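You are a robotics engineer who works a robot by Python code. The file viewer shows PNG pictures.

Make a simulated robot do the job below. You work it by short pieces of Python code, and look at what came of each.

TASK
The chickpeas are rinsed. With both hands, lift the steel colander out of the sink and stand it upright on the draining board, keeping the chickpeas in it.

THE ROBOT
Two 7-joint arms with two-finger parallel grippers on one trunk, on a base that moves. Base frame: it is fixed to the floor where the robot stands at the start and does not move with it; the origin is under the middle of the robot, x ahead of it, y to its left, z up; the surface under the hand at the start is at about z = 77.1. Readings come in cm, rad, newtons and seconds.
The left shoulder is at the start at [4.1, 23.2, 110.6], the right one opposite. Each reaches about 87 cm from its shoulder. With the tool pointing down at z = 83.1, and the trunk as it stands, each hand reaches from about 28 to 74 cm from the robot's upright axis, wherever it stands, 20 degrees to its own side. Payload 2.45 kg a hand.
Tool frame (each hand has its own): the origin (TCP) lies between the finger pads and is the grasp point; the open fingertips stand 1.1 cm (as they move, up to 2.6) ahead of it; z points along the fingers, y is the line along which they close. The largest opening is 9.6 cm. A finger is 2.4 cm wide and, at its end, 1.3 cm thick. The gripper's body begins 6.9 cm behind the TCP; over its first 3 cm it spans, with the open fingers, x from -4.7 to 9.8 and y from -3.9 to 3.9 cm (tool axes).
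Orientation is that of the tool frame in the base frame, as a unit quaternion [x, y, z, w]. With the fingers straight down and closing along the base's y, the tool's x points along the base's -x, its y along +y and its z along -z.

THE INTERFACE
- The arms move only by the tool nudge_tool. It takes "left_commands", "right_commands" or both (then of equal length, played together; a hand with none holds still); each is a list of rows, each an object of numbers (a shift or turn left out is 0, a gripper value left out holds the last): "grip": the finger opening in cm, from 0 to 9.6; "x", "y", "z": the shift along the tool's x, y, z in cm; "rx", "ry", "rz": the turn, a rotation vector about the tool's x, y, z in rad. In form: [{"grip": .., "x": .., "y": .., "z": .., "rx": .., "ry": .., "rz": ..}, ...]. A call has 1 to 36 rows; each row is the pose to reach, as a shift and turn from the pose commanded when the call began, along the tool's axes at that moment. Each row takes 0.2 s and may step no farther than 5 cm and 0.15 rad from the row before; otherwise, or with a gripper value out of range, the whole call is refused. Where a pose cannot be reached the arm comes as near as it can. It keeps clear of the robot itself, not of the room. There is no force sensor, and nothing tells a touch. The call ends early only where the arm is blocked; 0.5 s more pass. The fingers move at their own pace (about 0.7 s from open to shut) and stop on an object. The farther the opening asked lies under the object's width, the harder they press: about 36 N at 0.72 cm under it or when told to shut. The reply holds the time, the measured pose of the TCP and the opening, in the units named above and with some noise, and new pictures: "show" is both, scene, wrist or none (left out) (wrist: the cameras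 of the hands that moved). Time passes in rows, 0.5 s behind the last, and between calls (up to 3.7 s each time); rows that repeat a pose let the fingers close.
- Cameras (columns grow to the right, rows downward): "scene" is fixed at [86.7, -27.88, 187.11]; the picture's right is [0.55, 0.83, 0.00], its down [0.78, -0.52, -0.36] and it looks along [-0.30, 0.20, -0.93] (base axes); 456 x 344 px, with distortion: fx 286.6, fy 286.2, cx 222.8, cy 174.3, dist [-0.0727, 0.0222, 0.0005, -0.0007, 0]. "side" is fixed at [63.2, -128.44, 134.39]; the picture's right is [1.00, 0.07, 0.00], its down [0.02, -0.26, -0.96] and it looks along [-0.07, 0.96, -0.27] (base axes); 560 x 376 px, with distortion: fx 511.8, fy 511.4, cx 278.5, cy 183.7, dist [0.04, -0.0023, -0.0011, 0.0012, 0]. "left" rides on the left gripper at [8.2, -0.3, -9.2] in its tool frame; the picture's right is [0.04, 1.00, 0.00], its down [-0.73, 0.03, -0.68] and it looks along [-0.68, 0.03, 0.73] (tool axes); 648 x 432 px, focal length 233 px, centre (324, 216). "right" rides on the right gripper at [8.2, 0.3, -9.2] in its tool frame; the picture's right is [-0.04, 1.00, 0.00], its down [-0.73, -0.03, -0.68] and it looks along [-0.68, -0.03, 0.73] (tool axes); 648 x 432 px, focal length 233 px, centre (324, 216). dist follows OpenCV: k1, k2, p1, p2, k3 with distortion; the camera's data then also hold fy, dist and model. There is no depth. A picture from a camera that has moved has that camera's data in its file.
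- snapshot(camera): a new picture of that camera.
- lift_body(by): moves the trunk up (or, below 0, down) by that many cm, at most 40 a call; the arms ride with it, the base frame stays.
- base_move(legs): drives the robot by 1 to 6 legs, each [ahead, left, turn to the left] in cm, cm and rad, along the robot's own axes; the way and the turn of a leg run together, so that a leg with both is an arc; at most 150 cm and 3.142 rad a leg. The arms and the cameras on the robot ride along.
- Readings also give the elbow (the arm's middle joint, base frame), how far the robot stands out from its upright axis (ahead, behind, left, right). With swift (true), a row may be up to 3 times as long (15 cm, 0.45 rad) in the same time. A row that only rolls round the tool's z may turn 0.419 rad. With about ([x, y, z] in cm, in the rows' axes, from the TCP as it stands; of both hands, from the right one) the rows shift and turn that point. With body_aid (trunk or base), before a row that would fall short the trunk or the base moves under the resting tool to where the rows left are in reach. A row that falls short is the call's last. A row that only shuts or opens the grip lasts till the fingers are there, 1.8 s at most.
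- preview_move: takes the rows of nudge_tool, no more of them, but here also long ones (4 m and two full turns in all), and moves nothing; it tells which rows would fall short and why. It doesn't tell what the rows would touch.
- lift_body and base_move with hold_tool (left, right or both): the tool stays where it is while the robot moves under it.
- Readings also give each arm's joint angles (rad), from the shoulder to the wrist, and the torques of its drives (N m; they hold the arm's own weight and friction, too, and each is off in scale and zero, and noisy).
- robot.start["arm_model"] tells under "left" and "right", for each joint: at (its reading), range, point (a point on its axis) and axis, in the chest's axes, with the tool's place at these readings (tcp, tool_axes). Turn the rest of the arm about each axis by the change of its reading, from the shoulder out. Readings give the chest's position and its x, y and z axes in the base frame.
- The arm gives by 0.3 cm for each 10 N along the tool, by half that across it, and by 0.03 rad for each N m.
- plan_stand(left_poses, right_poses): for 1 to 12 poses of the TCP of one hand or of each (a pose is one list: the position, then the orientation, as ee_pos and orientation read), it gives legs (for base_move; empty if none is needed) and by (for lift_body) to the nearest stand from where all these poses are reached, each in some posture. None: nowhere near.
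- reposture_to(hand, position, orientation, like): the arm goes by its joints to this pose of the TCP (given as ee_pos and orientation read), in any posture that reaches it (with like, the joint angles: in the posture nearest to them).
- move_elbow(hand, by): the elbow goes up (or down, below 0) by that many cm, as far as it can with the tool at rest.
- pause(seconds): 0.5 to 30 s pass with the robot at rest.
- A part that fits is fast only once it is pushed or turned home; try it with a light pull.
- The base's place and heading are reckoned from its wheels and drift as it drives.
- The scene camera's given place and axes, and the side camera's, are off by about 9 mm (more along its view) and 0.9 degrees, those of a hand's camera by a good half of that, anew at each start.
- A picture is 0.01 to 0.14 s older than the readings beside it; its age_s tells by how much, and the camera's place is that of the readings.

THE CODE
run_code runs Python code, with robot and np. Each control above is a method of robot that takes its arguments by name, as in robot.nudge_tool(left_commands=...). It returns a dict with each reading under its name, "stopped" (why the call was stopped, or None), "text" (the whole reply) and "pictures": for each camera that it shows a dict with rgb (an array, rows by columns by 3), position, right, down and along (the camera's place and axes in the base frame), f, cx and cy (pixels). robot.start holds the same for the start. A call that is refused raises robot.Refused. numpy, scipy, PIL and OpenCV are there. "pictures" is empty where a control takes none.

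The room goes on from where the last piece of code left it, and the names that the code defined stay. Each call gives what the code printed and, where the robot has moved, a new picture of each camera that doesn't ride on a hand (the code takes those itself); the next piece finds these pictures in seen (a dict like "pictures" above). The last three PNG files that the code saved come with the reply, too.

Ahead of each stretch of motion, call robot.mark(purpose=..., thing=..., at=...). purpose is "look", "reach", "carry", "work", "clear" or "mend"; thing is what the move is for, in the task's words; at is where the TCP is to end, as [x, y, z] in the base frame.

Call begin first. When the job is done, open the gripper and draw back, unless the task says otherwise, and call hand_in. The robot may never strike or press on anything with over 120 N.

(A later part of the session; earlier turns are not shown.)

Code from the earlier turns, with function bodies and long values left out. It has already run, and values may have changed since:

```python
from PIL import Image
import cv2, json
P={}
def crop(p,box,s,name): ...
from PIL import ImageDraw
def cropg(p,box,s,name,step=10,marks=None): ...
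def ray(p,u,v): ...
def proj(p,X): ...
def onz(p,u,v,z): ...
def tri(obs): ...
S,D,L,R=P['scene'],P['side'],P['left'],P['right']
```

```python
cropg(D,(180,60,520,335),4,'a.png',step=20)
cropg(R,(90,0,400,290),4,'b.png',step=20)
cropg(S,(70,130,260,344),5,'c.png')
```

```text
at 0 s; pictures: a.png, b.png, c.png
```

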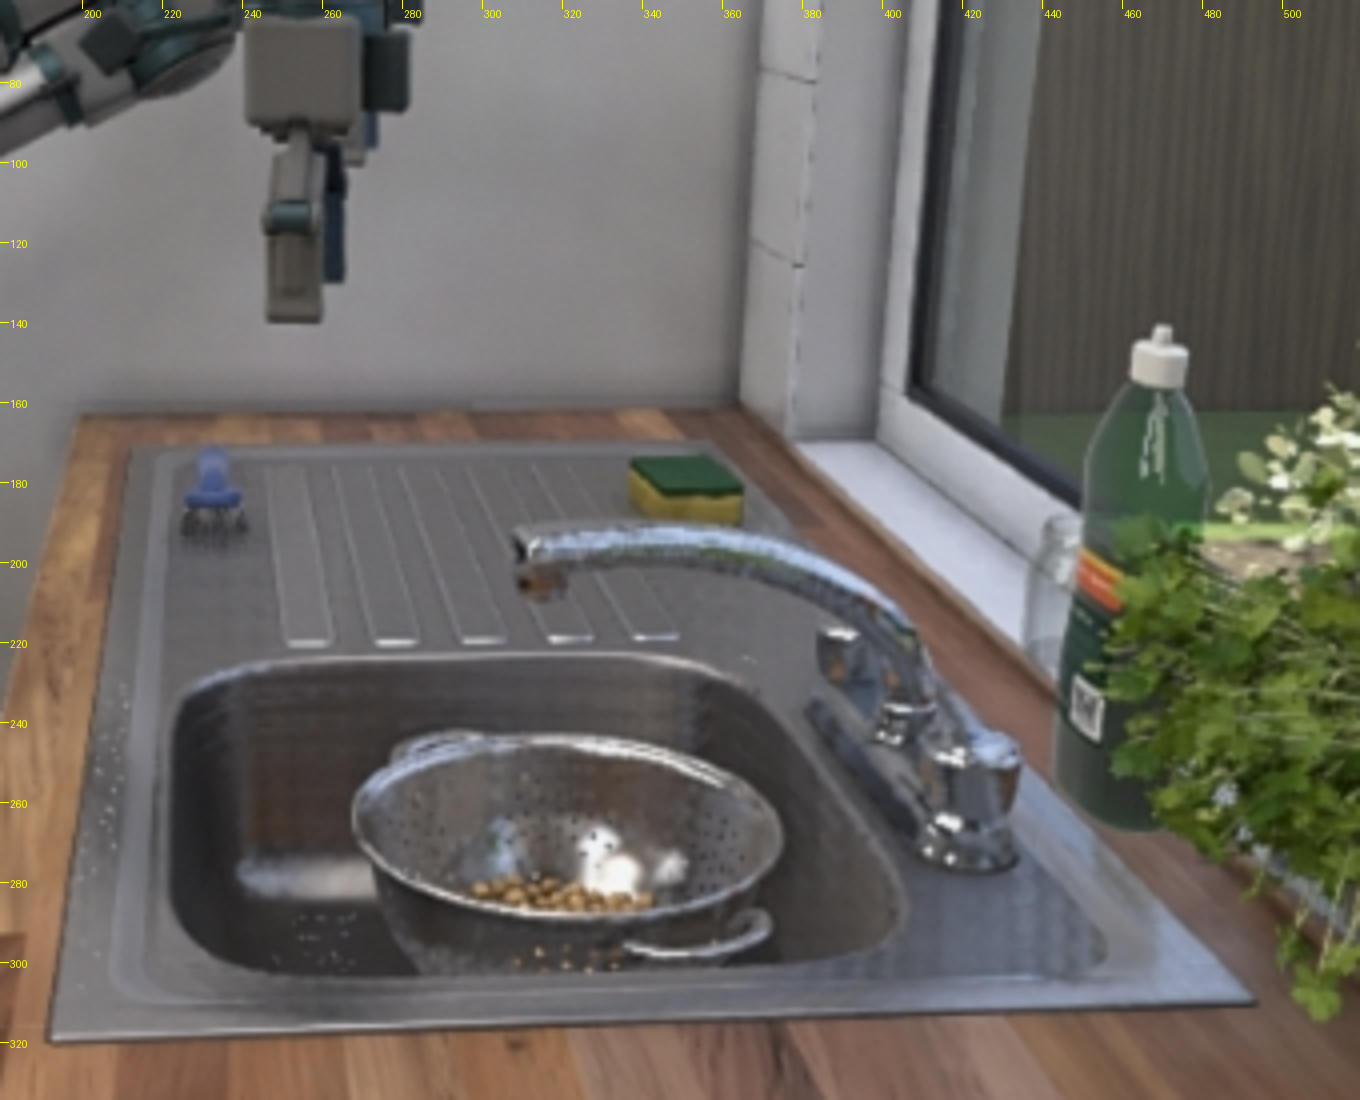

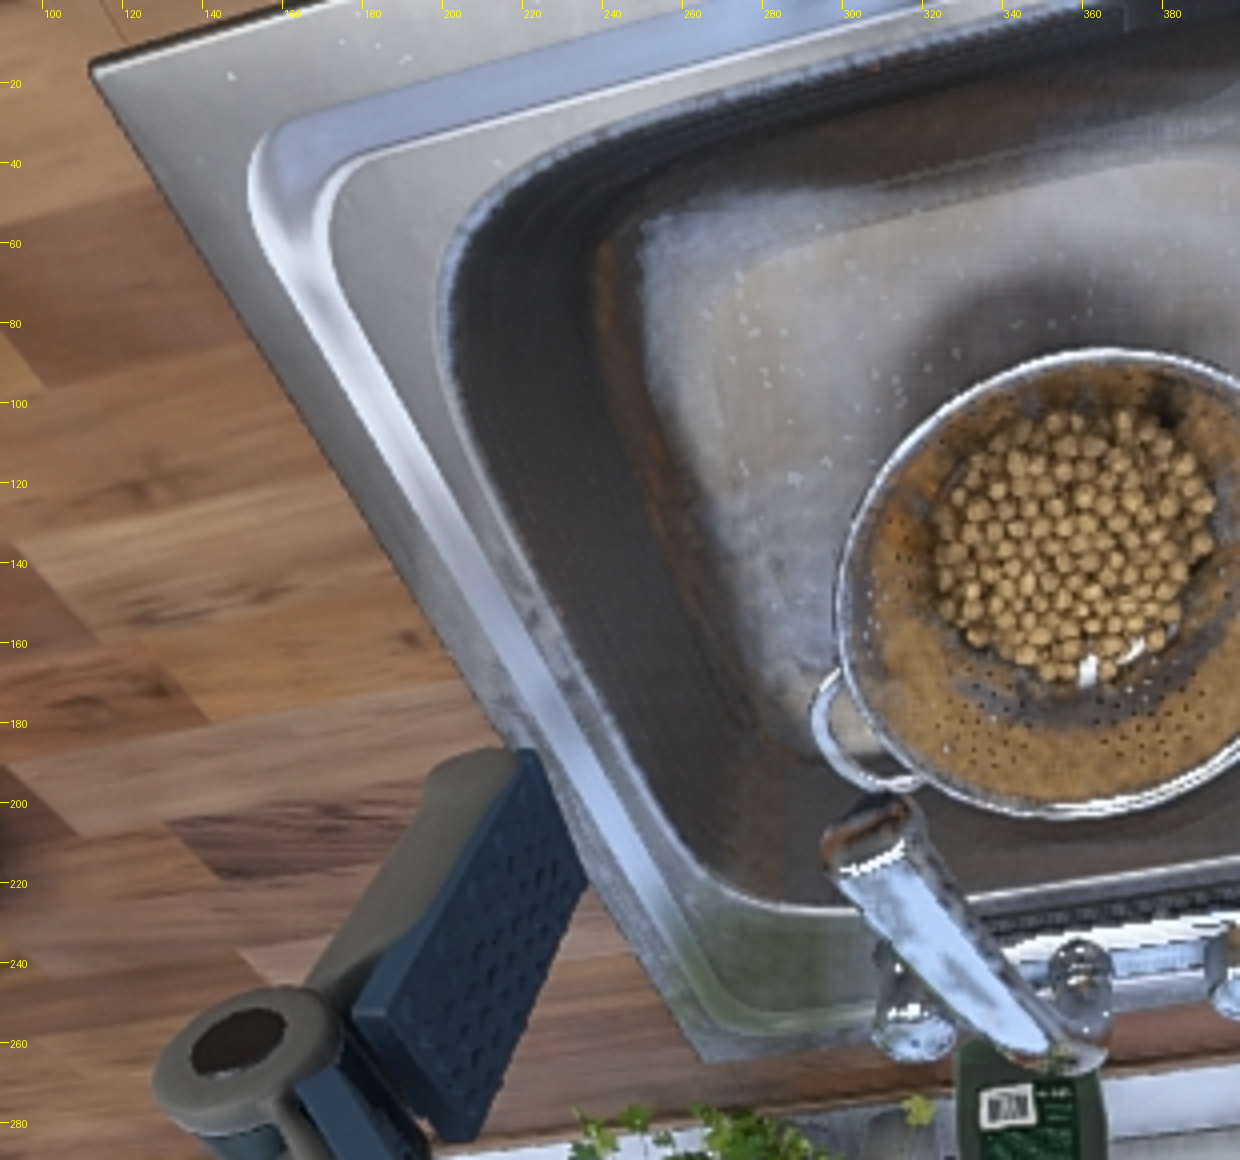

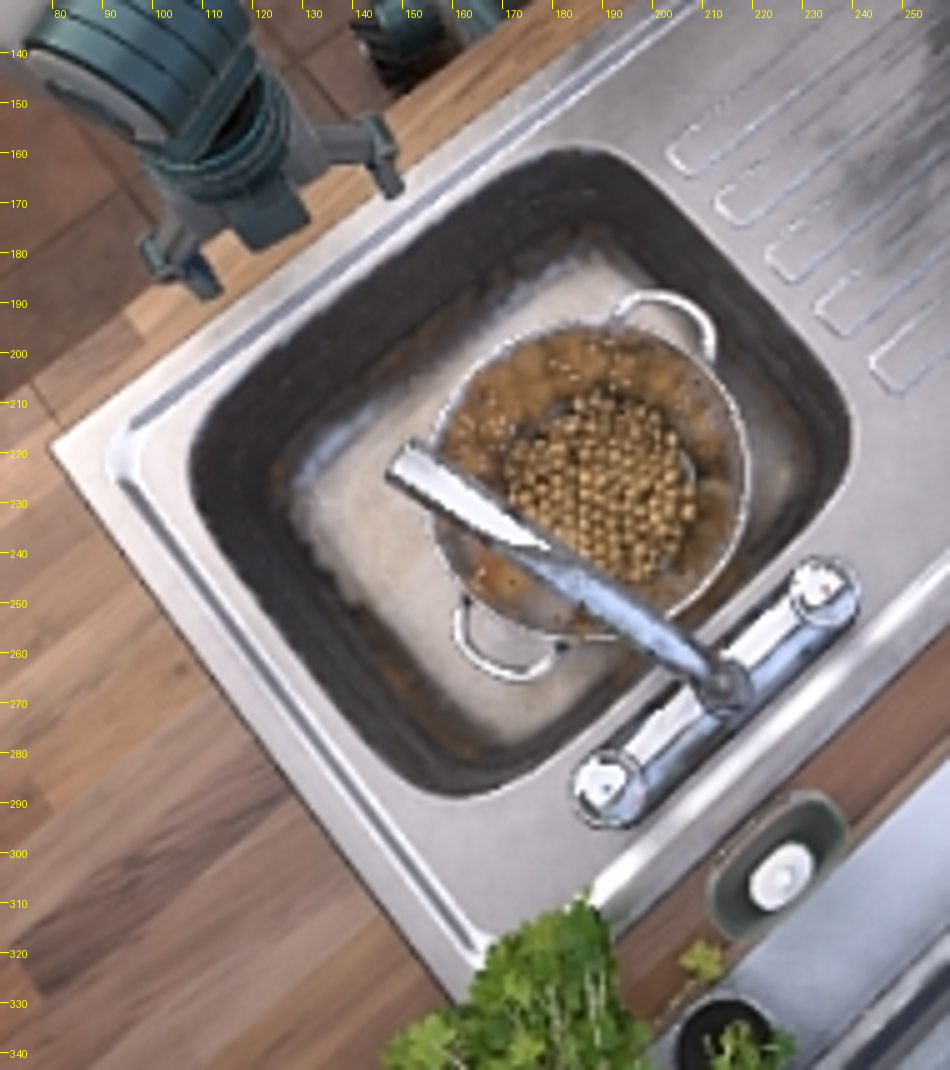

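```python
from scipy.optimize import least_squares
from scipy.spatial.transform import Rotation as Rot
def cv(box0,s): return lambda X,Y:(X/s+box0[0]-0.5,Y/s+box0[1]-0.5)
sA=cv((190,70),6);lA=cv((130,0),3);rA=cv((440,0),5);dA=cv((180,60),4);rB=cv((90,0),4);rC=cv((270,70),5);sB=cv((130,170),8);sC=cv((70,130),5)
dB=cv((210,170),5);lB=cv((0,60),5)
O={
'r1a':dict(S=sA(79,545),L=lA(48,148),R=rA(368,180),D=dA(286,644)),
'r1b':dict(S=sA(108,573),L=lA(92,234),R=rA(325,327),D=dA(331,644)),
'r2a':dict(S=sA(138,605),L=lA(118,285),R=rA(295,425),D=dA(375,643)),
'r2b':dict(S=sA(168,633),L=lA(155,353),R=rA(265,542),D=dA(417,643)),
'r3a':dict(S=sA(198,668),L=lA(176,393),R=rA(238,618),D=dA(461,641)),
'r3b':dict(S=sA(229,699),L=lA(204,449),R=rA(217,712),D=dA(505,641)),
'r4a':dict(S=sA(258,733),L=lA(222,482),R=rA(198,778),D=dA(549,639)),
'r4b':dict(S=sA(294,765),R=rA(177,855),D=dA(593,639)),
'r5a':dict(S=sA(323,797),R=rA(163,908),D=dA(634,637)),
'r5b':dict(S=sA(359,834),R=rA(143,974),D=dA(679,637)),
'f2b':dict(S=sA(643,242),L=lA(1005,238)),
'f3a':dict(S=sA(675,268),L=lA(996,289)),
'f4a':dict(S=sA(735,320),L=lA(969,398)),
'f4b':dict(S=sA(765,352),L=lA(953,450)),
'f5a':dict(S=sA(797,378),L=lA(946,487)),
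'f5b':dict(S=sA(826,410),L=lA(935,531)),
'knob':dict(S=sA(627,739),L=lA(517,668),R=rA(535,1078)),
'plug':dict(S=sA(618,750),L=lA(519,651),R=rA(504,1045)),
'sp1':dict(S=sA(693,612),L=lA(641,635),R=rA(835,997),D=dA(655,494)),
'sp2':dict(S=sA(787,511),L=lA(783,612),D=dA(630,457)),
'sp3':dict(S=sA(864,576),L=lA(786,684),D=dA(712,455)),
'sp4':dict(S=sA(778,681),L=lA(653,701),D=dA(743,490)),
'cNF':dict(S=sC(50,447),R=rB(90,70),D=dA(50,1040)),
'cNB':dict(R=rB(703,1062),D=dA(1257,1001)),
'cFB':dict(S=sA(1048,490),D=dA(708,440)),
'blue':dict(S=sB(491,941),R=rC(244,954)),
'red':dict(S=sB(842,622),R=rC(673,901)),
'bottle':dict(S=sC(785,878),D=dA(1162,326)),
}
C0=dict(S=S,D=D,L=L,R=R)
def adj(p,v):
    q=dict(p);M=Rot.from_rotvec(v[3:]).as_matrix()
    q['position']=p['position']+v[:3]
    for k in('right','down','along'): q[k]=M@p[k]
    return q
names=list(O)
X0=np.array([tri([(C0[c],*uv) for c,uv in O[n].items()])[0] for n in names])
rp=np.array(robot.start['right_ee_pos']);lp=np.array(robot.start['left_ee_pos'])
fixed=[('D',rp+[0,-5.4,-1.1],dA(294,322)),('S',rp+[0,-5.4,-1.1],sC(210,293)),('S',rp+[0,5.4,-1.1],sC(395,192))]
def res(x):
    cams={c:adj(C0[c],x[6*i:6*i+6]) for i,c in enumerate('SDLR')}
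    X=x[24:].reshape(-1,3);r=[]
    for i,c in enumerate('SDLR'):
        k=1 if c in'SD' else 0.55
        r+=list(x[6*i:6*i+3]/(0.6*k))+list(x[6*i+3:6*i+6]/(0.01*k))
    for j,n in enumerate(names):
        for c,uv in O[n].items(): r+=list((proj(cams[c],X[j])[0]-uv)/0.6)
    for c,Xf,uv in fixed: r+=list((proj(cams[c],Xf)[0]-uv)/1.2)
    z=[X[names.index(n),2] for n in('cNF','cNB','cFB')];r+=list((z-np.mean(z))/0.1)
    z=X[:10,2];r+=list((z-z.mean())/0.1)
    return np.array(r)
sol=least_squares(res,np.r_[np.zeros(24),X0.ravel()],loss='soft_l1')
print(sol.cost);print(sol.x[:24].reshape(4,6)*[1,1,1,57.3,57.3,57.3])
CA={c:adj(C0[c],sol.x[6*i:6*i+6]) for i,c in enumerate('SDLR')}
LM=dict(zip(names,sol.x[24:].reshape(-1,3)))
for n in names: print(n,LM[n],[np.round(proj(CA[c],LM[n])[0]-uv,1) for c,uv in O[n].items()])
for c,Xf,uv in fixed: print(proj(CA[c],Xf)[0]-uv)
```

```text
30.314088525854757
[[ 0.48 -0.04  0.79  0.54 -0.66  0.92]
 [-0.35  0.16 -0.37 -0.31 -0.56  0.12]
 [ 0.28 -0.07 -0.39 -0.03  0.08 -0.11]
 [-0.17  0.03 -0.1   0.25 -0.05  0.44]]
r1a [47.76 -9.87 90.94] [array([-0. , -0.9]), array([0.1, 0.5]), array([-0.2, -0.2]), array([-0.7,  0.1])]
r1b [50.88 -9.37 90.92] [array([0.7, 0.4]), array([-0.1, -0.8]), array([0. , 0.1]), array([ 0.9, -0.1])]
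r2a [53.19 -9.08 90.92] [array([-0.3, -0.4]), array([0.1, 0.3]), array([-0.1,  0. ]), array([-0.7,  0.1])]
r2b [56.28 -8.48 90.92] [array([0.6, 0.8]), array([-0.2, -0.6]), array([ 0. , -0.1]), array([ 1.4, -0.3])]
r3a [58.57 -8.22 90.88] [array([-0.3, -0.3]), array([-0.1,  0.5]), array([0.2, 0.1]), array([-0.4,  0.3])]
r3b [61.57 -7.66 90.94] [array([0.3, 0.3]), array([-0. , -0.7]), array([-0. , -0.1]), array([ 0.7, -0.3])]
r4a [63.93 -7.33 90.93] [array([-0.1, -0.5]), array([0.2, 0.8]), array([-0.3, -0.1]), array([-0.7,  0.1])]
r4b [66.93 -6.78 90.92] [array([-0.1,  0.3]), array([ 0. , -0.3]), array([ 0.3, -0.2])]
r5a [69.35 -6.32 90.9 ] [array([-0. , -0.1]), array([-0. ,  0.3]), array([-0.3,  0.1])]
r5b [72.31 -5.9  90.91] [array([-0.3,  0. ]), array([ 0.1, -0.1]), array([ 0.3, -0.1])]
f2b [49.36 32.99 91.38] [array([-0.2,  0.1]), array([0.1, 0. ])]
f3a [51.75 34.06 90.44] [array([-0.3,  0.2]), array([0.1, 0.1])]
f4a [57.13 34.85 90.72] [array([-0.2,  0.1]), array([0.1, 0. ])]
f4b [60.09 35.08 90.85] [array([ 0.1, -0.1]), array([-0., -0.])]
f5a [62.64 35.82 90.51] [array([ 0., -0.]), array([-0., -0.])]
f5b [65.54 36.12 90.78] [array([ 0.7, -0.5]), array([-0.3, -0.1])]
knob [76.4   9.95 93.11] [array([-0.3,  0.1]), array([0.1, 0.3]), array([-0. , -0.2])]
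plug [76.37  9.96 91.26] [array([-0.1, -0.3]), array([ 0.1, -0.1]), array([-0.1,  0.2])]
sp1 [72.37 18.13 93.52] [array([0.1, 0.1]), array([-0.3, -0.7]), array([0.3, 0.1]), array([ 1.9, -0. ])]
sp2 [70.2  27.06 93.75] [array([-0.3, -0.1]), array([0.1, 0.6]), array([-0.4,  0.6])]
sp3 [76.43 28.64 93.85] [array([1.1, 0.1]), array([-0.2,  0.1]), array([-1. ,  0.1])]
sp4 [78.5  19.6  93.72] [array([-0. , -0.1]), array([-0. , -0.4]), array([ 0.5, -0.4])]
cNF [ 44.43 -57.34  91.34] [array([0.1, 0.3]), array([0.1, 0. ]), array([-0.2,  0. ])]
cNB [ 93.1  -49.63  91.3 ] [array([-0.1,  0. ]), array([ 0. , -0.1])]
cFB [77.72 44.   91.31] [array([-0.1, -0. ]), array([ 0.1, -0.1])]
blue [ 83.84 -35.48  97.13] [array([ 0., -0.]), array([-0.,  0.])]
red [ 81.08 -18.09  97.1 ] [array([-0.1,  0.1]), array([ 0.1, -0. ])]
bottle [ 92.46 -29.02 115.56] [array([0.1, 0.3]), array([-0.2, -0. ])]
[1.1  1.76]
[ 0.11 -0.47]
[-0.55 -0.58]
at 0 s; pictures: none, as the robot has not moved
```

```python
rim=dict(R=[rC(*a) for a in [(480,92),(400,102),(300,152),(225,220),(170,305),(148,400),(158,490),(205,580),(270,635),(350,662),(430,668),(530,650),(620,607),(700,545),(755,460),(776,370),(765,270),(720,190),(650,130),(570,100)]],
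S=[sB(*a) for a in [(470,197),(380,212),(300,255),(240,325),(212,400),(213,530),(250,620),(320,675),(400,698),(490,700),(600,660),(670,590),(705,520),(716,430),(700,340),(650,265),(570,213)]],
D=[dB(*a) for a in [(293,475),(320,425),(400,392),(530,374),(650,383),(750,420),(815,465),(826,500),(790,550),(700,585),(580,597),(470,585),(380,555),(315,517)]],
L=[lB(*a) for a in [(290,143),(200,165),(150,230),(143,300),(180,400),(250,490),(350,580),(470,650),(600,695),(700,705),(800,688),(855,630),(862,550),(820,450),(740,345),(640,260),(520,190),(400,152)]])
th=np.linspace(0,2*np.pi,1500)
def circ(x): return np.stack([x[0]+x[3]*np.cos(th),x[1]+x[3]*np.sin(th),x[2]+0*th],1)
def dcurve(cam,X,pts):
    U=proj(cam,X);return [np.min(np.linalg.norm(U-p,axis=1)) for p in pts]
f=lambda x:np.concatenate([dcurve(CA[c],circ(x),rim[c]) for c in rim])
s=least_squares(f,[64,-27,88,11],diff_step=1e-3);print(s.x,np.sqrt(np.mean(s.fun**2)));RIM=s.x
HL=dict(R=[rC(*a) for a in [(700,148),(740,133),(780,130),(820,160),(845,205),(850,245),(835,295),(795,330)]],
S=[sB(*a) for a in [(505,190),(530,163),(570,151),(610,163),(645,195),(658,230),(655,260)]],
L=[lB(*a) for a in [(650,203),(690,205),(750,240),(810,300),(845,350),(848,385),(830,400)]],
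D=[dB(*a) for a in [(340,398),(370,378),(420,368),(460,372)]])
HR=dict(R=[rC(*a) for a in [(148,490),(128,520),(124,550),(140,590),(175,620),(210,632),(250,626)]],
S=[sB(*a) for a in [(265,640),(254,680),(265,720),(300,752),(345,767),(385,752),(418,715)]],
D=[dB(*a) for a in [(632,632),(680,640),(740,637),(785,622),(806,605),(798,593)]],
L=[lB(*a) for a in [(290,540),(290,565),(330,605),(390,643),(440,660),(475,660)]])
t=np.linspace(-1.9,1.9,500)
def handle(x,sg,c=None):
    c=RIM if c is None else c
    a,r0,ra,w,z,sl=x[:6]
    u=np.array([np.cos(a),np.sin(a),0])*sg;v=np.array([-u[1],u[0],0])
    return np.array([c[0],c[1],z])+np.outer(r0+ra*np.cos(t),u)+np.outer(w*np.sin(t),v)+np.outer(sl*ra*(np.cos(t)-1),[0,0,1])
f=lambda x:np.concatenate([dcurve(CA[c],handle(x,1),HL[c]) for c in HL]+[dcurve(CA[c],handle(x,-1),HR[c]) for c in HR])
s=least_squares(f,[2.1,11,3.3,3.7,87,0.05],diff_step=1e-3);print(s.x,np.sqrt(np.mean(s.fun**2)));HX=s.x
print('apex L',handle(HX,1)[250],'apex R',handle(HX,-1)[250])
for H,sg in((HL,1),(HR,-1)):
    f=lambda x:np.concatenate([dcurve(CA[c],handle(x,sg),H[c]) for c in H])
    s=least_squares(f,HX,diff_step=1e-3);print(s.x,np.sqrt(np.mean(s.fun**2)),handle(s.x,sg)[250])
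print('spout tip top',tri([(CA['S'],*sB(162,412)),(CA['D'],*dB(503,118)),(CA['R'],*rC(185,735))]))
print('spout base',tri([(CA['S'],*sB(680,782)),(CA['D'],*dB(980,340)),(CA['R'],*rC(450,880))]))
print('sink edge')
SE=np.array([onz(CA['S'],*sC(*a),90.8) for a in [(190,465),(205,405),(260,350),(400,245),(520,165),(580,146),(640,165),(740,265),(830,370),(852,425),(835,490),(760,560),(620,705),(530,770),(460,798),(400,778),(310,675),(215,545)]])
print(SE)
print('brush',[onz(CA['S'],*sA(*a),z) for a,z in [((305,262),94),((535,105),92)]])
mk=np.r_[circ(RIM)[::25],handle(HX,1)[::20],handle(HX,-1)[::20]]
cropg(R,(270,70,460,280),5,'a.png',marks=proj(CA['R'],mk))
cropg(D,(210,170,450,320),5,'b.png',marks=proj(CA['D'],mk))
cropg(L,(0,60,220,290),5,'c.png',marks=proj(CA['L'],mk))
```

```text
[ 65.05 -26.86  87.81  11.31] 0.4771386607616377
[ 2.13 11.62  2.79  3.81 87.2   0.19] 0.45891287765898764
apex L [ 57.39 -14.65  87.2 ] apex R [ 72.7  -39.08  87.2 ]
[ 2.13 11.66  2.71  3.82 87.14  0.16] 0.4229817868910548 [ 57.41 -14.69  87.14]
[ 2.13 11.47  3.04  3.81 87.22  0.18] 0.4393620933335517 [ 72.74 -39.16  87.22]
spout tip top (array([ 62.48, -35.67, 106.37]), [array([-0.1,  0.3]), array([ 0.4, -0.7]), array([ 0.2, -1.4])])
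spout base (array([ 82.55, -26.55,  94.45]), [array([-0.3, -0.1]), array([ 0.5, -0. ]), array([ 0.3, -0.1])])
sink edge
[[ 50.42 -49.67  90.8 ]
 [ 47.12 -46.99  90.8 ]
 [ 45.57 -41.98  90.8 ]
 [ 43.86 -29.94  90.8 ]
 [ 43.01 -19.55  90.8 ]
 [ 44.04 -15.04  90.8 ]
 [ 47.74 -12.07  90.8 ]
 [ 58.28 -10.02  90.8 ]
 [ 68.24  -8.87  90.8 ]
 [ 72.33  -9.75  90.8 ]
 [ 75.45 -13.23  90.8 ]
 [ 76.67 -20.06  90.8 ]
 [ 79.66 -32.7   90.8 ]
 [ 80.03 -39.61  90.8 ]
 [ 79.13 -44.21  90.8 ]
 [ 76.04 -46.88  90.8 ]
 [ 67.28 -48.88  90.8 ]
 [ 56.29 -50.54  90.8 ]]
brush [array([40.06, 11.86, 94.  ]), array([36.88, 33.25, 92.  ])]
at 0 s; pictures: a.png, b.png, c.png
```

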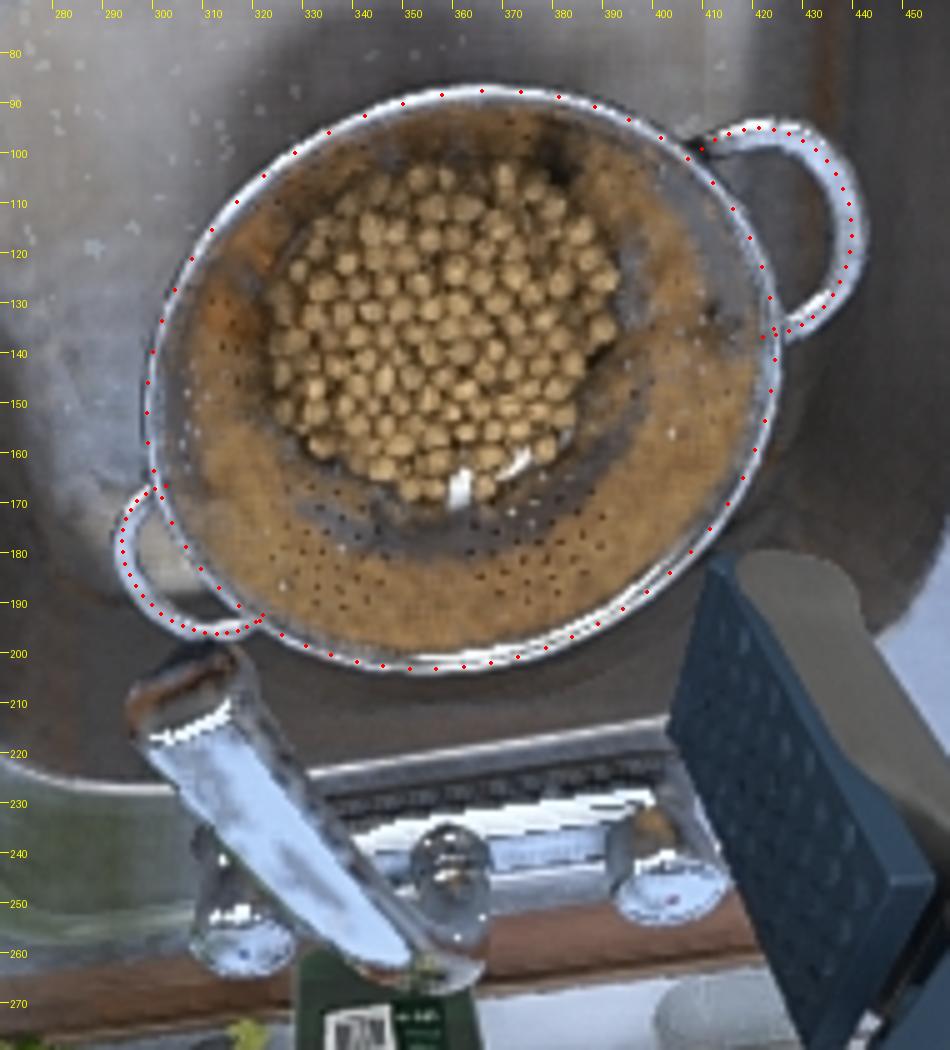

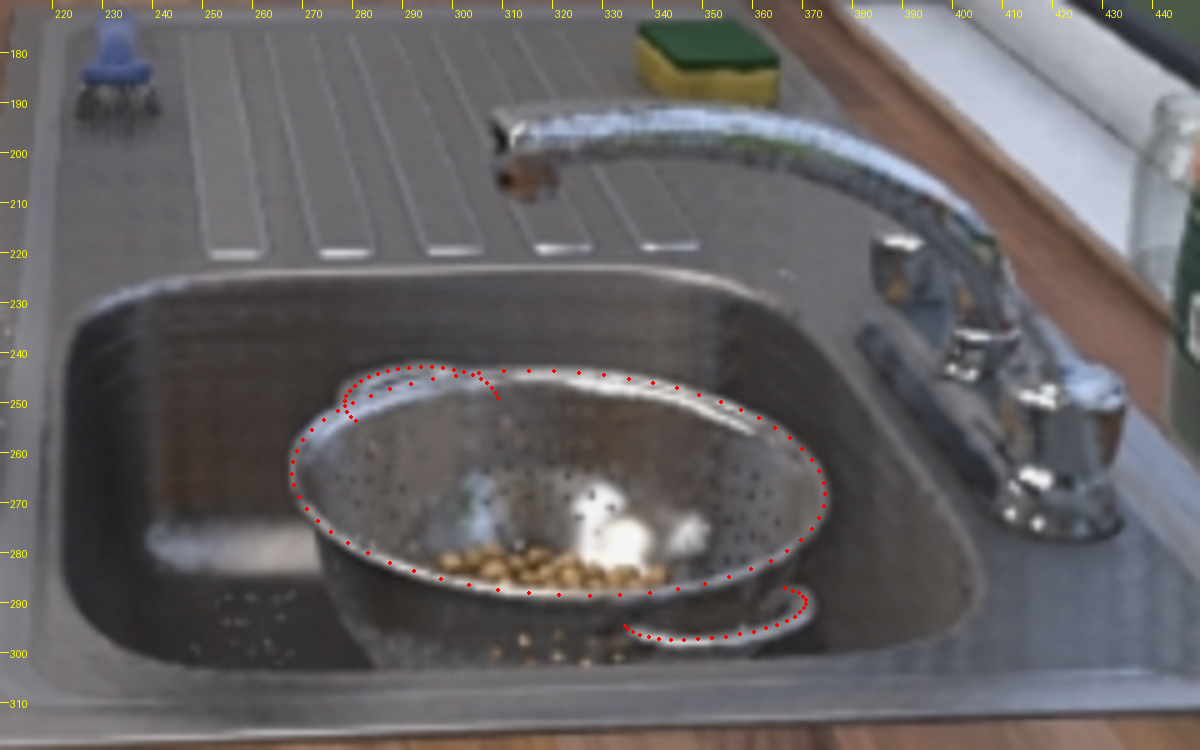

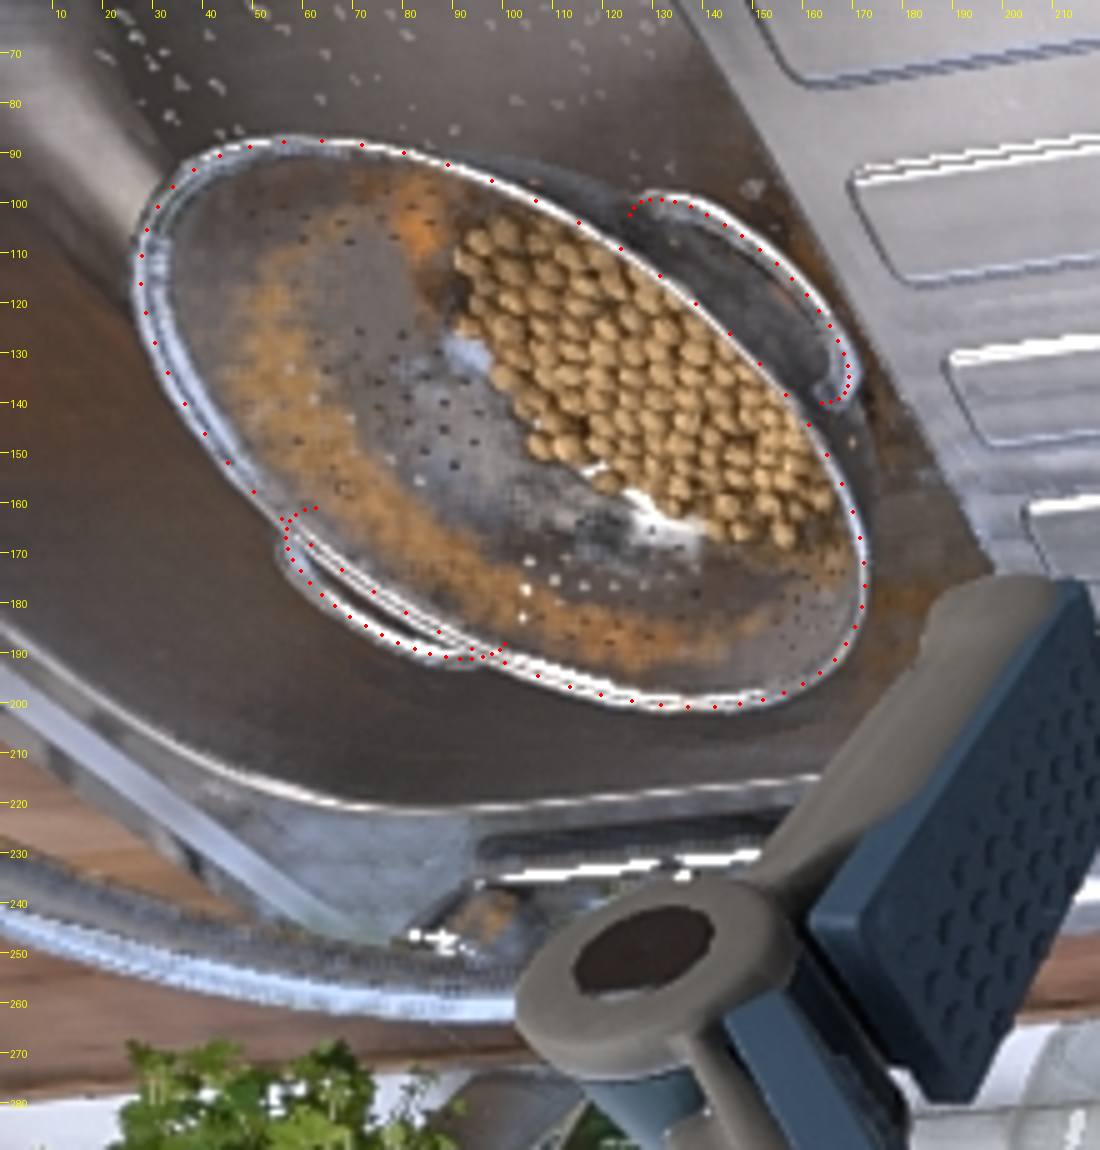

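```python
cropg(D,(0,0,330,200),4,'a.png',step=20)
cropg(S,(0,0,330,200),4,'b.png',step=20)
cropg(D,(0,160,280,376),4,'c.png',step=20)
A=np.array([0.9877,0.1564,0]);B=np.array([-0.1564,0.9877,0]);Z=np.array([0,0,1.])
def ab(X): X=np.asarray(X);return np.stack([X@A,X@B,X@Z],-1)
print('counter edge',ab(onz(CA['D'],*dA(80,414),91.1)),ab(onz(CA['D'],*dA(0,720),91.1)),ab(onz(CA['S'],*sC(0,385),91.1)),ab(onz(CA['S'],*sA(400,15),91.1)))
for n in LM: print(n,ab(LM[n]))
print(ab(SE))
def toolR(yaw,pitch=0,roll=0):
    # yaw about z; pitch>0: fingers point away from robot; roll>0: wrist leans to the right
    R0=np.diag([-1.,1,-1])
    return Rot.from_rotvec([0,0,yaw]).as_matrix()@Rot.from_rotvec([roll,0,0]).as_matrix()@Rot.from_rotvec([0,-pitch,0]).as_matrix()@R0
def pose(p,Rm): return list(map(float,p))+list(map(float,Rot.from_matrix(Rm).as_quat()))
yaw0=2.13-np.pi/2
aL=np.array([57.4,-14.67,87.2]);aR=np.array([72.72,-39.12,87.2])
print(toolR(yaw0,0.17,0.2))
for pit in(0,0.17,0.3):
    r=robot.plan_stand(left_poses=[pose(aL,toolR(yaw0,pit,0)),pose(57.5*A+14.4*B+101*Z,toolR(0.157,pit,0))],right_poses=[pose(aR,toolR(yaw0,pit,0.2)),pose(57.5*A-14.4*B+101*Z,toolR(0.157,pit,0.2))])
    print(pit,r['text'] if r else r)
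```

```text
counter edge [29.37 44.26 91.1 ] [ 29.55 -29.01  91.1 ] [ 28.53 -63.95  91.1 ] [29.51 26.07 91.1 ]
r1a [ 45.62 -17.22  90.94]
r1b [ 48.78 -17.21  90.92]
r2a [ 51.11 -17.28  90.92]
r2b [ 54.26 -17.18  90.92]
r3a [ 56.56 -17.28  90.88]
r3b [ 59.61 -17.2   90.94]
r4a [ 62.   -17.24  90.93]
r4b [ 65.04 -17.16  90.92]
r5a [ 67.51 -17.09  90.9 ]
r5b [ 70.5  -17.14  90.91]
f2b [53.91 24.87 91.38]
f3a [56.44 25.55 90.44]
f4a [61.87 25.48 90.72]
f4b [64.84 25.25 90.85]
f5a [67.47 25.58 90.51]
f5b [70.38 25.43 90.78]
knob [77.01 -2.12 93.11]
plug [76.99 -2.11 91.26]
sp1 [74.31  6.59 93.52]
sp2 [73.57 15.75 93.75]
sp3 [79.97 16.33 93.85]
sp4 [80.6   7.09 93.72]
cNF [ 34.91 -63.58  91.34]
cNB [ 84.19 -63.58  91.3 ]
cFB [83.65 31.31 91.31]
blue [ 77.25 -48.16  97.13]
red [ 77.26 -30.55  97.1 ]
bottle [ 86.79 -43.12 115.56]
[[ 42.03 -56.94  90.8 ]
 [ 39.19 -53.78  90.8 ]
 [ 38.45 -48.59  90.8 ]
 [ 38.64 -36.43  90.8 ]
 [ 39.42 -26.03  90.8 ]
 [ 41.15 -21.75  90.8 ]
 [ 45.26 -19.39  90.8 ]
 [ 56.   -19.02  90.8 ]
 [ 66.01 -19.43  90.8 ]
 [ 69.91 -20.94  90.8 ]
 [ 72.45 -24.87  90.8 ]
 [ 72.59 -31.8   90.8 ]
 [ 73.57 -44.76  90.8 ]
 [ 72.85 -51.64  90.8 ]
 [ 71.24 -56.05  90.8 ]
 [ 67.77 -58.2   90.8 ]
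 [ 58.8  -58.8   90.8 ]
 [ 47.7  -58.72  90.8 ]]
[[-0.85 -0.52  0.04]
 [-0.49  0.83  0.26]
 [-0.17  0.2  -0.97]]
0 legs: [[7.5, -30.0, 0.0], [0.0, 0.0, 0.262]]
by: 0.0
0.17 legs: [[7.5, -30.0, 0.0], [0.0, 0.0, 0.262]]
by: 10.0
0.3 legs: [[7.5, -30.0, 0.0], [0.0, 0.0, 0.262]]
by: 10.0
at 0 s; pictures: scene, side, a.png, b.png, c.png
```

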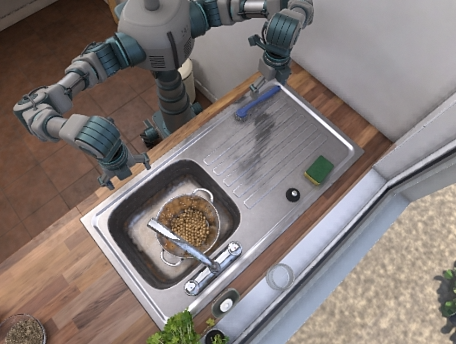

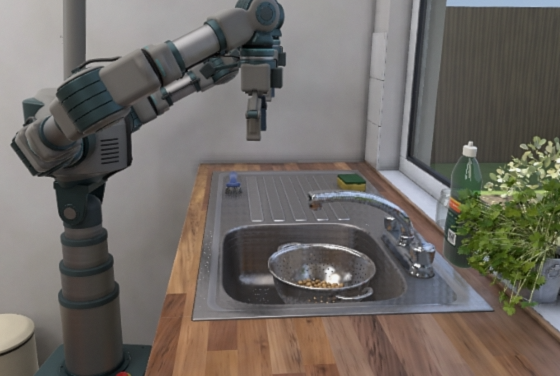

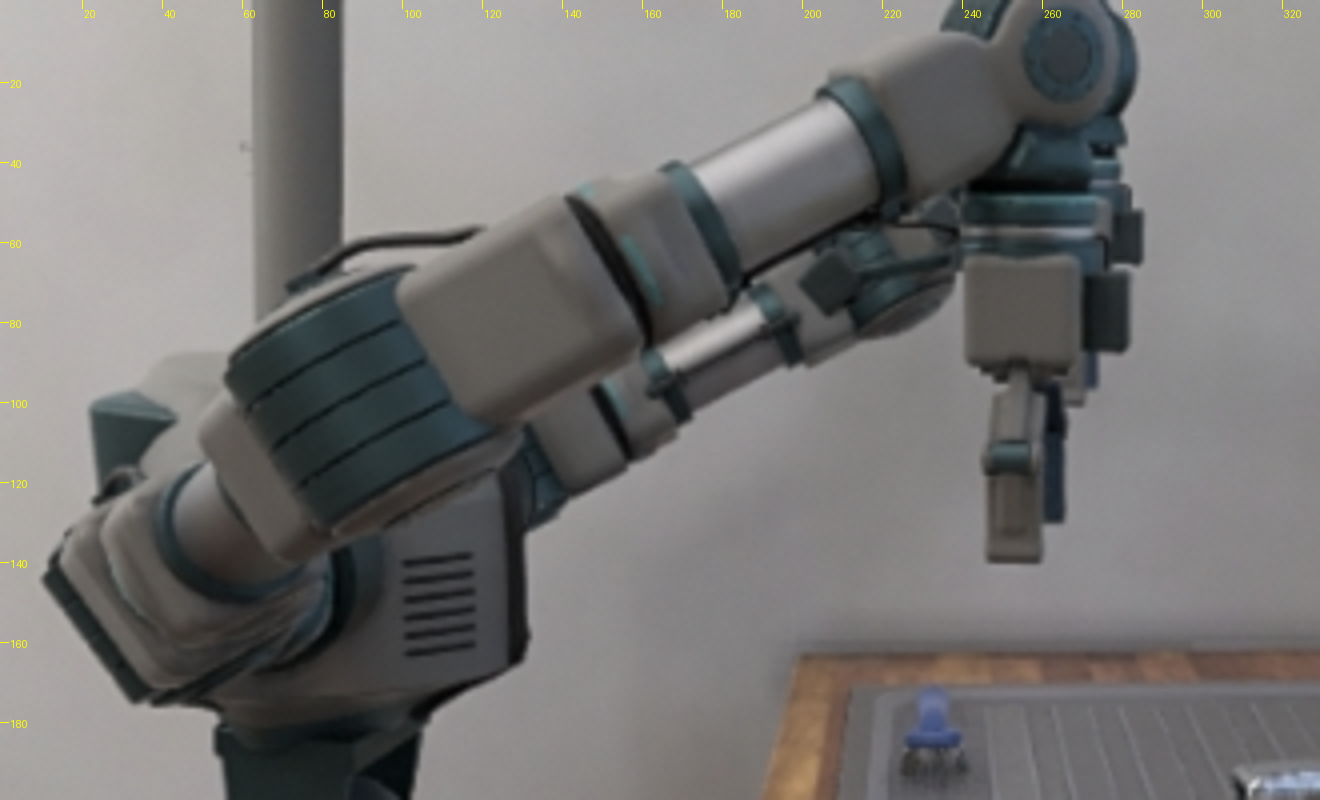

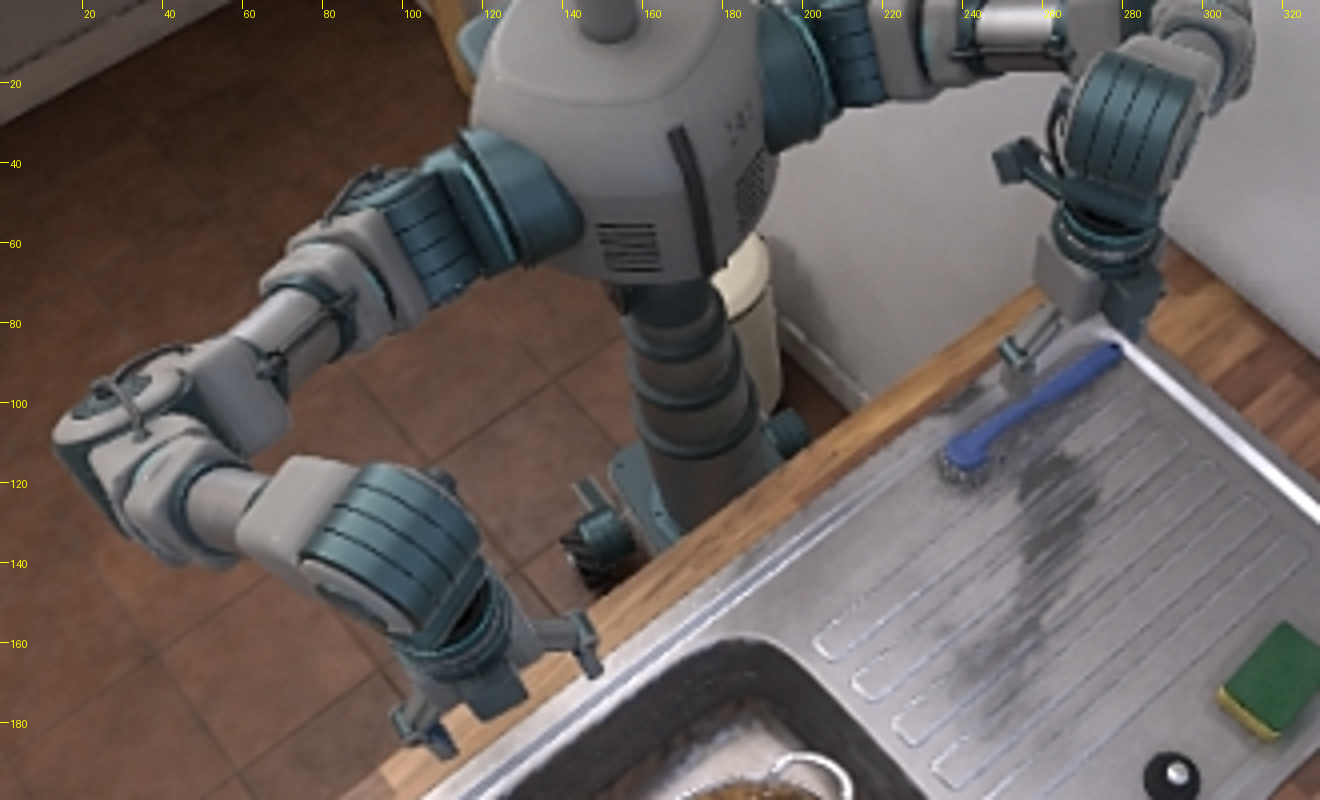

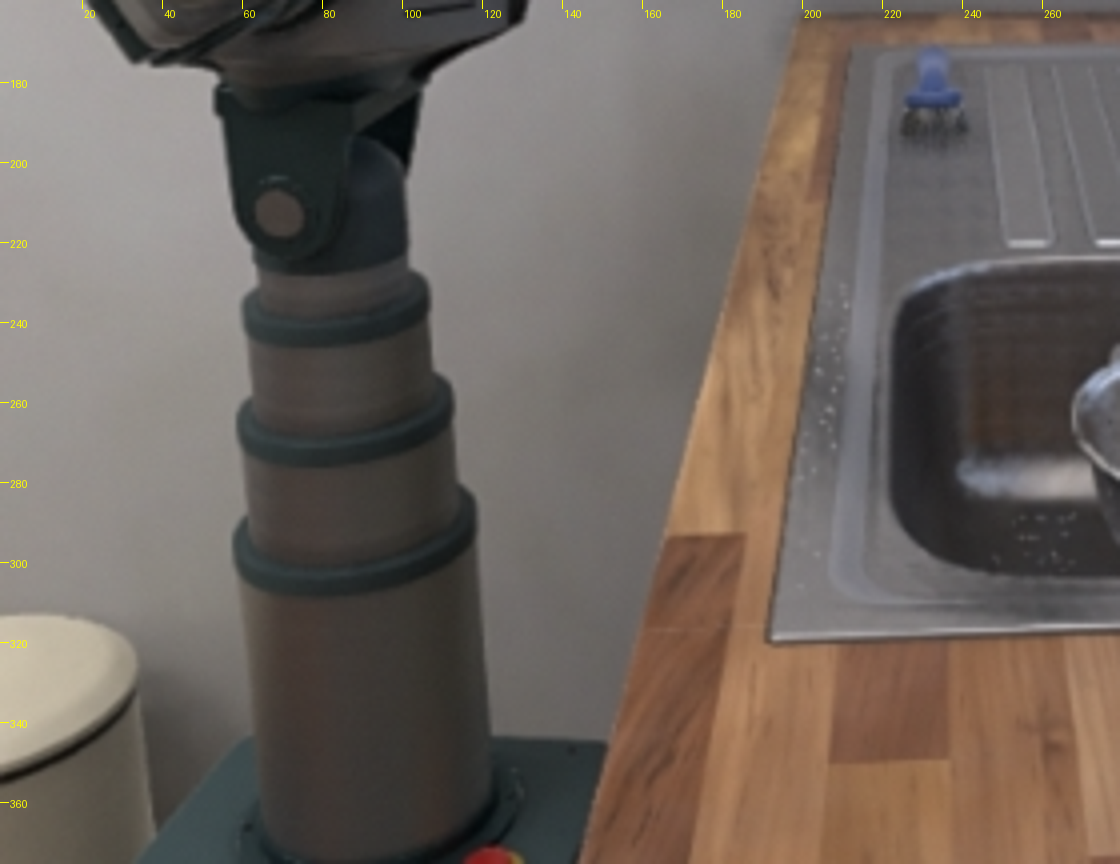

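```python
AM=robot.start['arm_model']
def rod(a,t):
    K=np.array([[0,-a[2],a[1]],[a[2],0,-a[0]],[-a[1],a[0],0]]);return np.eye(3)+np.sin(t)*K+(1-np.cos(t))*K@K
for h in AM:
    for k in('at','range','point','axis','tcp','tool_axes'): AM[h][k]=np.array(AM[h][k],float)
    AM[h]['axis']/=np.linalg.norm(AM[h]['axis'],axis=1)[:,None]
def fk(h,q,ch):
    m=AM[h];Rm=ch[1].copy();p=ch[0].copy();pts=[];axs=[]
    for i in range(7):
        pts.append(Rm@m['point'][i]+p);axs.append(Rm@m['axis'][i])
        Ri=rod(m['axis'][i],q[i]-m['at'][i]);p=p+Rm@(m['point'][i]-Ri@m['point'][i]);Rm=Rm@Ri
    return Rm@m['tcp']+p,Rm@m['tool_axes'].T,np.array(pts),np.array(axs)
CH0=(np.array(robot.start['chest position']),np.array(robot.start['chest axes']).T)
for h in AM: o=fk(h,AM[h]['at'],CH0);print(o[0],o[2][[1,3,5]])
def chest(a,b,hd,dz=0):
    Rz=Rot.from_rotvec([0,0,hd]).as_matrix();return (Rz@CH0[0]+a*A+b*B+dz*Z,Rz@CH0[1])
def ik(h,p,Rm,ch,q0,it=60,w=0.15):
    q=np.array(q0,float);lo,hi=AM[h]['range'].T
    for _ in range(it):
        pp,RR,pts,axs=fk(h,q,ch)
        e=np.r_[(p-pp)/30,Rot.from_matrix(Rm@RR.T).as_rotvec()]
        J=np.r_[np.cross(axs,pp-pts).T/30,axs.T]
        g=np.clip(lo+0.35-q,0,None)-np.clip(q-hi+0.35,0,None)
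        Jp=J.T@np.linalg.inv(J@J.T+1e-4*np.eye(6))
        dq=Jp@e+(np.eye(7)-Jp@J)@g*w*3
        dq*=min(1,0.3/np.abs(dq).max());q=np.clip(q+dq,lo,hi)
    pp,RR,pts,axs=fk(h,q,ch)
    return q,np.linalg.norm(p-pp)+30*np.linalg.norm(Rot.from_matrix(Rm@RR.T).as_rotvec()),pts
FL=np.diag([-1.,-1,1])
def marg(h,q): lo,hi=AM[h]['range'].T;m=np.minimum(q-lo,hi-q);return round(m.min(),2),int(m.argmin())+1
C_0=np.array([65.05,-26.86,87.2])
def hands(c,yaw,cfg):
    u=np.array([-np.sin(yaw),np.cos(yaw),0]);out={}
    for h,sg in(('left',1),('right',-1)):
        pit,rol,fl=cfg[h];out[h]=(c+sg*14.42*u,toolR(yaw,pit,rol)@(FL if fl else np.eye(3)))
    return out
keys=[(C_0,yaw0),(51*A-36.5*B+97.2*Z,0.157),(48.5*A-30*B+103*Z,0.1),(56*A-3*B+104*Z,0.157),(57*A-2*B+101*Z,0.157),(55*A-2*B+110*Z,0.157)]
for cfg in [dict(left=(0.25,0,0),right=(0.2,0.2,0)),dict(left=(0.3,0,0),right=(0.5,0.2,1))]:
  for b in(-10,-17,-24,-30):
    ch=chest(0,b,0.157);print(cfg,b)
    for h in AM:
        q=AM[h]['at'].copy()
        if cfg[h][2]: q[6]=-0.3
        s_=''
        for c,yw in keys:
            q,e,pts=ik(h,*hands(c,yw,cfg)[h],ch,q);s_+=f' | e{e:.1f} m{marg(h,q)} q4 {q[3]:.2f} ez{pts[3][2]:.0f}'
        print('  ',h,s_)
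print('rear wheels',onz(CA['S'],148,135,15),onz(CA['S'],197,107,15), 'plate corner',onz(CA['D'],62,344,31),onz(CA['S'],153,116,31))
```

```text
[ 49.55  13.59 119.41] [[  4.12  23.16 110.52]
 [ 32.32  36.1  125.52]
 [ 49.47  13.59 140.07]]
[ 51.7  -33.57 117.87] [[  4.12 -23.32 110.52]
 [ 26.16 -46.06 124.1 ]
 [ 51.62 -33.57 138.54]]
{'left': (0.25, 0, 0), 'right': (0.2, 0.2, 0)} -10
   left  | e0.0 m(np.float64(0.21), 2) q4 1.08 ez110 | e0.0 m(np.float64(0.36), 2) q4 1.37 ez116 | e0.0 m(np.float64(0.36), 6) q4 1.58 ez118 | e0.0 m(np.float64(0.36), 6) q4 1.68 ez116 | e0.0 m(np.float64(0.41), 6) q4 1.67 ez115 | e0.0 m(np.float64(0.35), 6) q4 1.63 ez121
   right  | e14.6 m(np.float64(0.0), 7) q4 0.78 ez106 | e0.0 m(np.float64(0.32), 7) q4 1.69 ez109 | e0.0 m(np.float64(0.35), 6) q4 1.89 ez111 | e0.0 m(np.float64(0.36), 6) q4 1.57 ez113 | e0.0 m(np.float64(0.41), 6) q4 1.55 ez112 | e0.0 m(np.float64(0.35), 6) q4 1.51 ez118
{'left': (0.25, 0, 0), 'right': (0.2, 0.2, 0)} -17
   left  | e0.0 m(np.float64(0.42), 2) q4 1.34 ez113 | e0.0 m(np.float64(0.53), 6) q4 1.58 ez118 | e0.0 m(np.float64(0.46), 6) q4 1.74 ez121 | e0.0 m(np.float64(0.44), 6) q4 1.67 ez118 | e0.0 m(np.float64(0.5), 6) q4 1.65 ez117 | e0.0 m(np.float64(0.35), 6) q4 1.61 ez121
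   right  | e8.6 m(np.float64(0.0), 7) q4 0.96 ez106 | e0.0 m(np.float64(0.47), 6) q4 1.81 ez109 | e0.0 m(np.float64(0.35), 6) q4 1.96 ez111 | e0.0 m(np.float64(0.38), 6) q4 1.47 ez114 | e0.0 m(np.float64(0.43), 6) q4 1.44 ez112 | e0.0 m(np.float64(0.35), 6) q4 1.40 ez119
{'left': (0.25, 0, 0), 'right': (0.2, 0.2, 0)} -24
   left  | e0.0 m(np.float64(0.58), 6) q4 1.53 ez113 | e0.0 m(np.float64(0.53), 6) q4 1.74 ez118 | e0.0 m(np.float64(0.46), 6) q4 1.86 ez120 | e0.0 m(np.float64(0.43), 6) q4 1.61 ez117 | e0.0 m(np.float64(0.43), 7) q4 1.59 ez116 | e0.0 m(np.float64(0.35), 6) q4 1.55 ez120
   right  | e3.7 m(np.float64(0.0), 7) q4 1.06 ez106 | e0.0 m(np.float64(0.5), 6) q4 1.88 ez110 | e0.0 m(np.float64(0.39), 6) q4 1.99 ez113 | e0.0 m(np.float64(0.43), 6) q4 1.32 ez115 | e0.0 m(np.float64(0.48), 6) q4 1.28 ez114 | e0.0 m(np.float64(0.35), 6) q4 1.24 ez119
{'left': (0.25, 0, 0), 'right': (0.2, 0.2, 0)} -30
   left  | e0.0 m(np.float64(0.58), 6) q4 1.65 ez112 | e0.0 m(np.float64(0.53), 6) q4 1.84 ez117 | e0.0 m(np.float64(0.45), 6) q4 1.92 ez119 | e0.0 m(np.float64(0.3), 7) q4 1.52 ez116 | e0.0 m(np.float64(0.27), 7) q4 1.50 ez115 | e0.0 m(np.float64(0.25), 7) q4 1.46 ez119
   right  | e0.1 m(np.float64(0.0), 7) q4 1.10 ez107 | e0.0 m(np.float64(0.54), 6) q4 1.90 ez111 | e0.0 m(np.float64(0.44), 6) q4 1.98 ez114 | e0.0 m(np.float64(0.37), 2) q4 1.13 ez117 | e0.0 m(np.float64(0.33), 2) q4 1.08 ez116 | e0.0 m(np.float64(0.31), 2) q4 1.04 ez121
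{'left': (0.3, 0, 0), 'right': (0.5, 0.2, 1)} -10
   left  | e0.0 m(np.float64(0.21), 2) q4 1.10 ez110 | e0.0 m(np.float64(0.37), 2) q4 1.41 ez115 | e0.0 m(np.float64(0.37), 6) q4 1.62 ez118 | e0.0 m(np.float64(0.39), 6) q4 1.72 ez116 | e0.0 m(np.float64(0.44), 6) q4 1.71 ez115 | e0.0 m(np.float64(0.35), 6) q4 1.68 ez120
   right  | e0.0 m(np.float64(0.94), 3) q4 1.12 ez109 | e0.0 m(np.float64(0.59), 4) q4 1.92 ez112 | e0.0 m(np.float64(0.4), 4) q4 2.12 ez113 | e0.0 m(np.float64(0.69), 4) q4 1.83 ez119 | e0.0 m(np.float64(0.71), 4) q4 1.80 ez118 | e0.0 m(np.float64(0.63), 6) q4 1.78 ez122
{'left': (0.3, 0, 0), 'right': (0.5, 0.2, 1)} -17
   left  | e0.0 m(np.float64(0.42), 2) q4 1.37 ez113 | e0.0 m(np.float64(0.55), 6) q4 1.62 ez119 | e0.0 m(np.float64(0.49), 6) q4 1.78 ez121 | e0.0 m(np.float64(0.48), 6) q4 1.71 ez118 | e0.0 m(np.float64(0.54), 6) q4 1.70 ez117 | e0.0 m(np.float64(0.37), 6) q4 1.66 ez120
   right  | e0.0 m(np.float64(0.91), 3) q4 1.27 ez109 | e0.0 m(np.float64(0.48), 4) q4 2.04 ez113 | e0.0 m(np.float64(0.32), 4) q4 2.19 ez115 | e0.0 m(np.float64(0.72), 6) q4 1.73 ez120 | e0.0 m(np.float64(0.76), 6) q4 1.70 ez119 | e0.0 m(np.float64(0.63), 6) q4 1.67 ez123
{'left': (0.3, 0, 0), 'right': (0.5, 0.2, 1)} -24
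   left  | e0.0 m(np.float64(0.58), 6) q4 1.56 ez113 | e0.0 m(np.float64(0.55), 6) q4 1.78 ez118 | e0.0 m(np.float64(0.49), 6) q4 1.90 ez121 | e0.0 m(np.float64(0.48), 7) q4 1.65 ez117 | e0.0 m(np.float64(0.45), 7) q4 1.63 ez116 | e0.0 m(np.float64(0.36), 6) q4 1.60 ez119
   right  | e0.0 m(np.float64(0.89), 3) q4 1.37 ez109 | e0.0 m(np.float64(0.4), 4) q4 2.11 ez114 | e0.0 m(np.float64(0.3), 4) q4 2.22 ez117 | e0.0 m(np.float64(0.61), 2) q4 1.58 ez121 | e0.0 m(np.float64(0.58), 2) q4 1.54 ez119 | e0.0 m(np.float64(0.57), 2) q4 1.51 ez124
{'left': (0.3, 0, 0), 'right': (0.5, 0.2, 1)} -30
   left  | e0.0 m(np.float64(0.58), 6) q4 1.68 ez113 | e0.0 m(np.float64(0.55), 6) q4 1.88 ez118 | e0.0 m(np.float64(0.48), 6) q4 1.96 ez120 | e0.0 m(np.float64(0.32), 7) q4 1.57 ez116 | e0.0 m(np.float64(0.29), 7) q4 1.54 ez115 | e0.0 m(np.float64(0.27), 7) q4 1.50 ez118
   right  | e0.0 m(np.float64(0.87), 3) q4 1.41 ez109 | e0.0 m(np.float64(0.38), 4) q4 2.13 ez115 | e0.0 m(np.float64(0.32), 4) q4 2.20 ez119 | e0.0 m(np.float64(0.44), 2) q4 1.41 ez121 | e0.0 m(np.float64(0.4), 2) q4 1.37 ez119 | e0.0 m(np.float64(0.4), 2) q4 1.34 ez124
rear wheels [-18.77 -17.81  15.  ] [-20.31  22.05  15.  ] plate corner [-22.61  23.61  31.  ] [-19.57  -9.76  31.  ]
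at 0 s; pictures: none, as the robot has not moved
```

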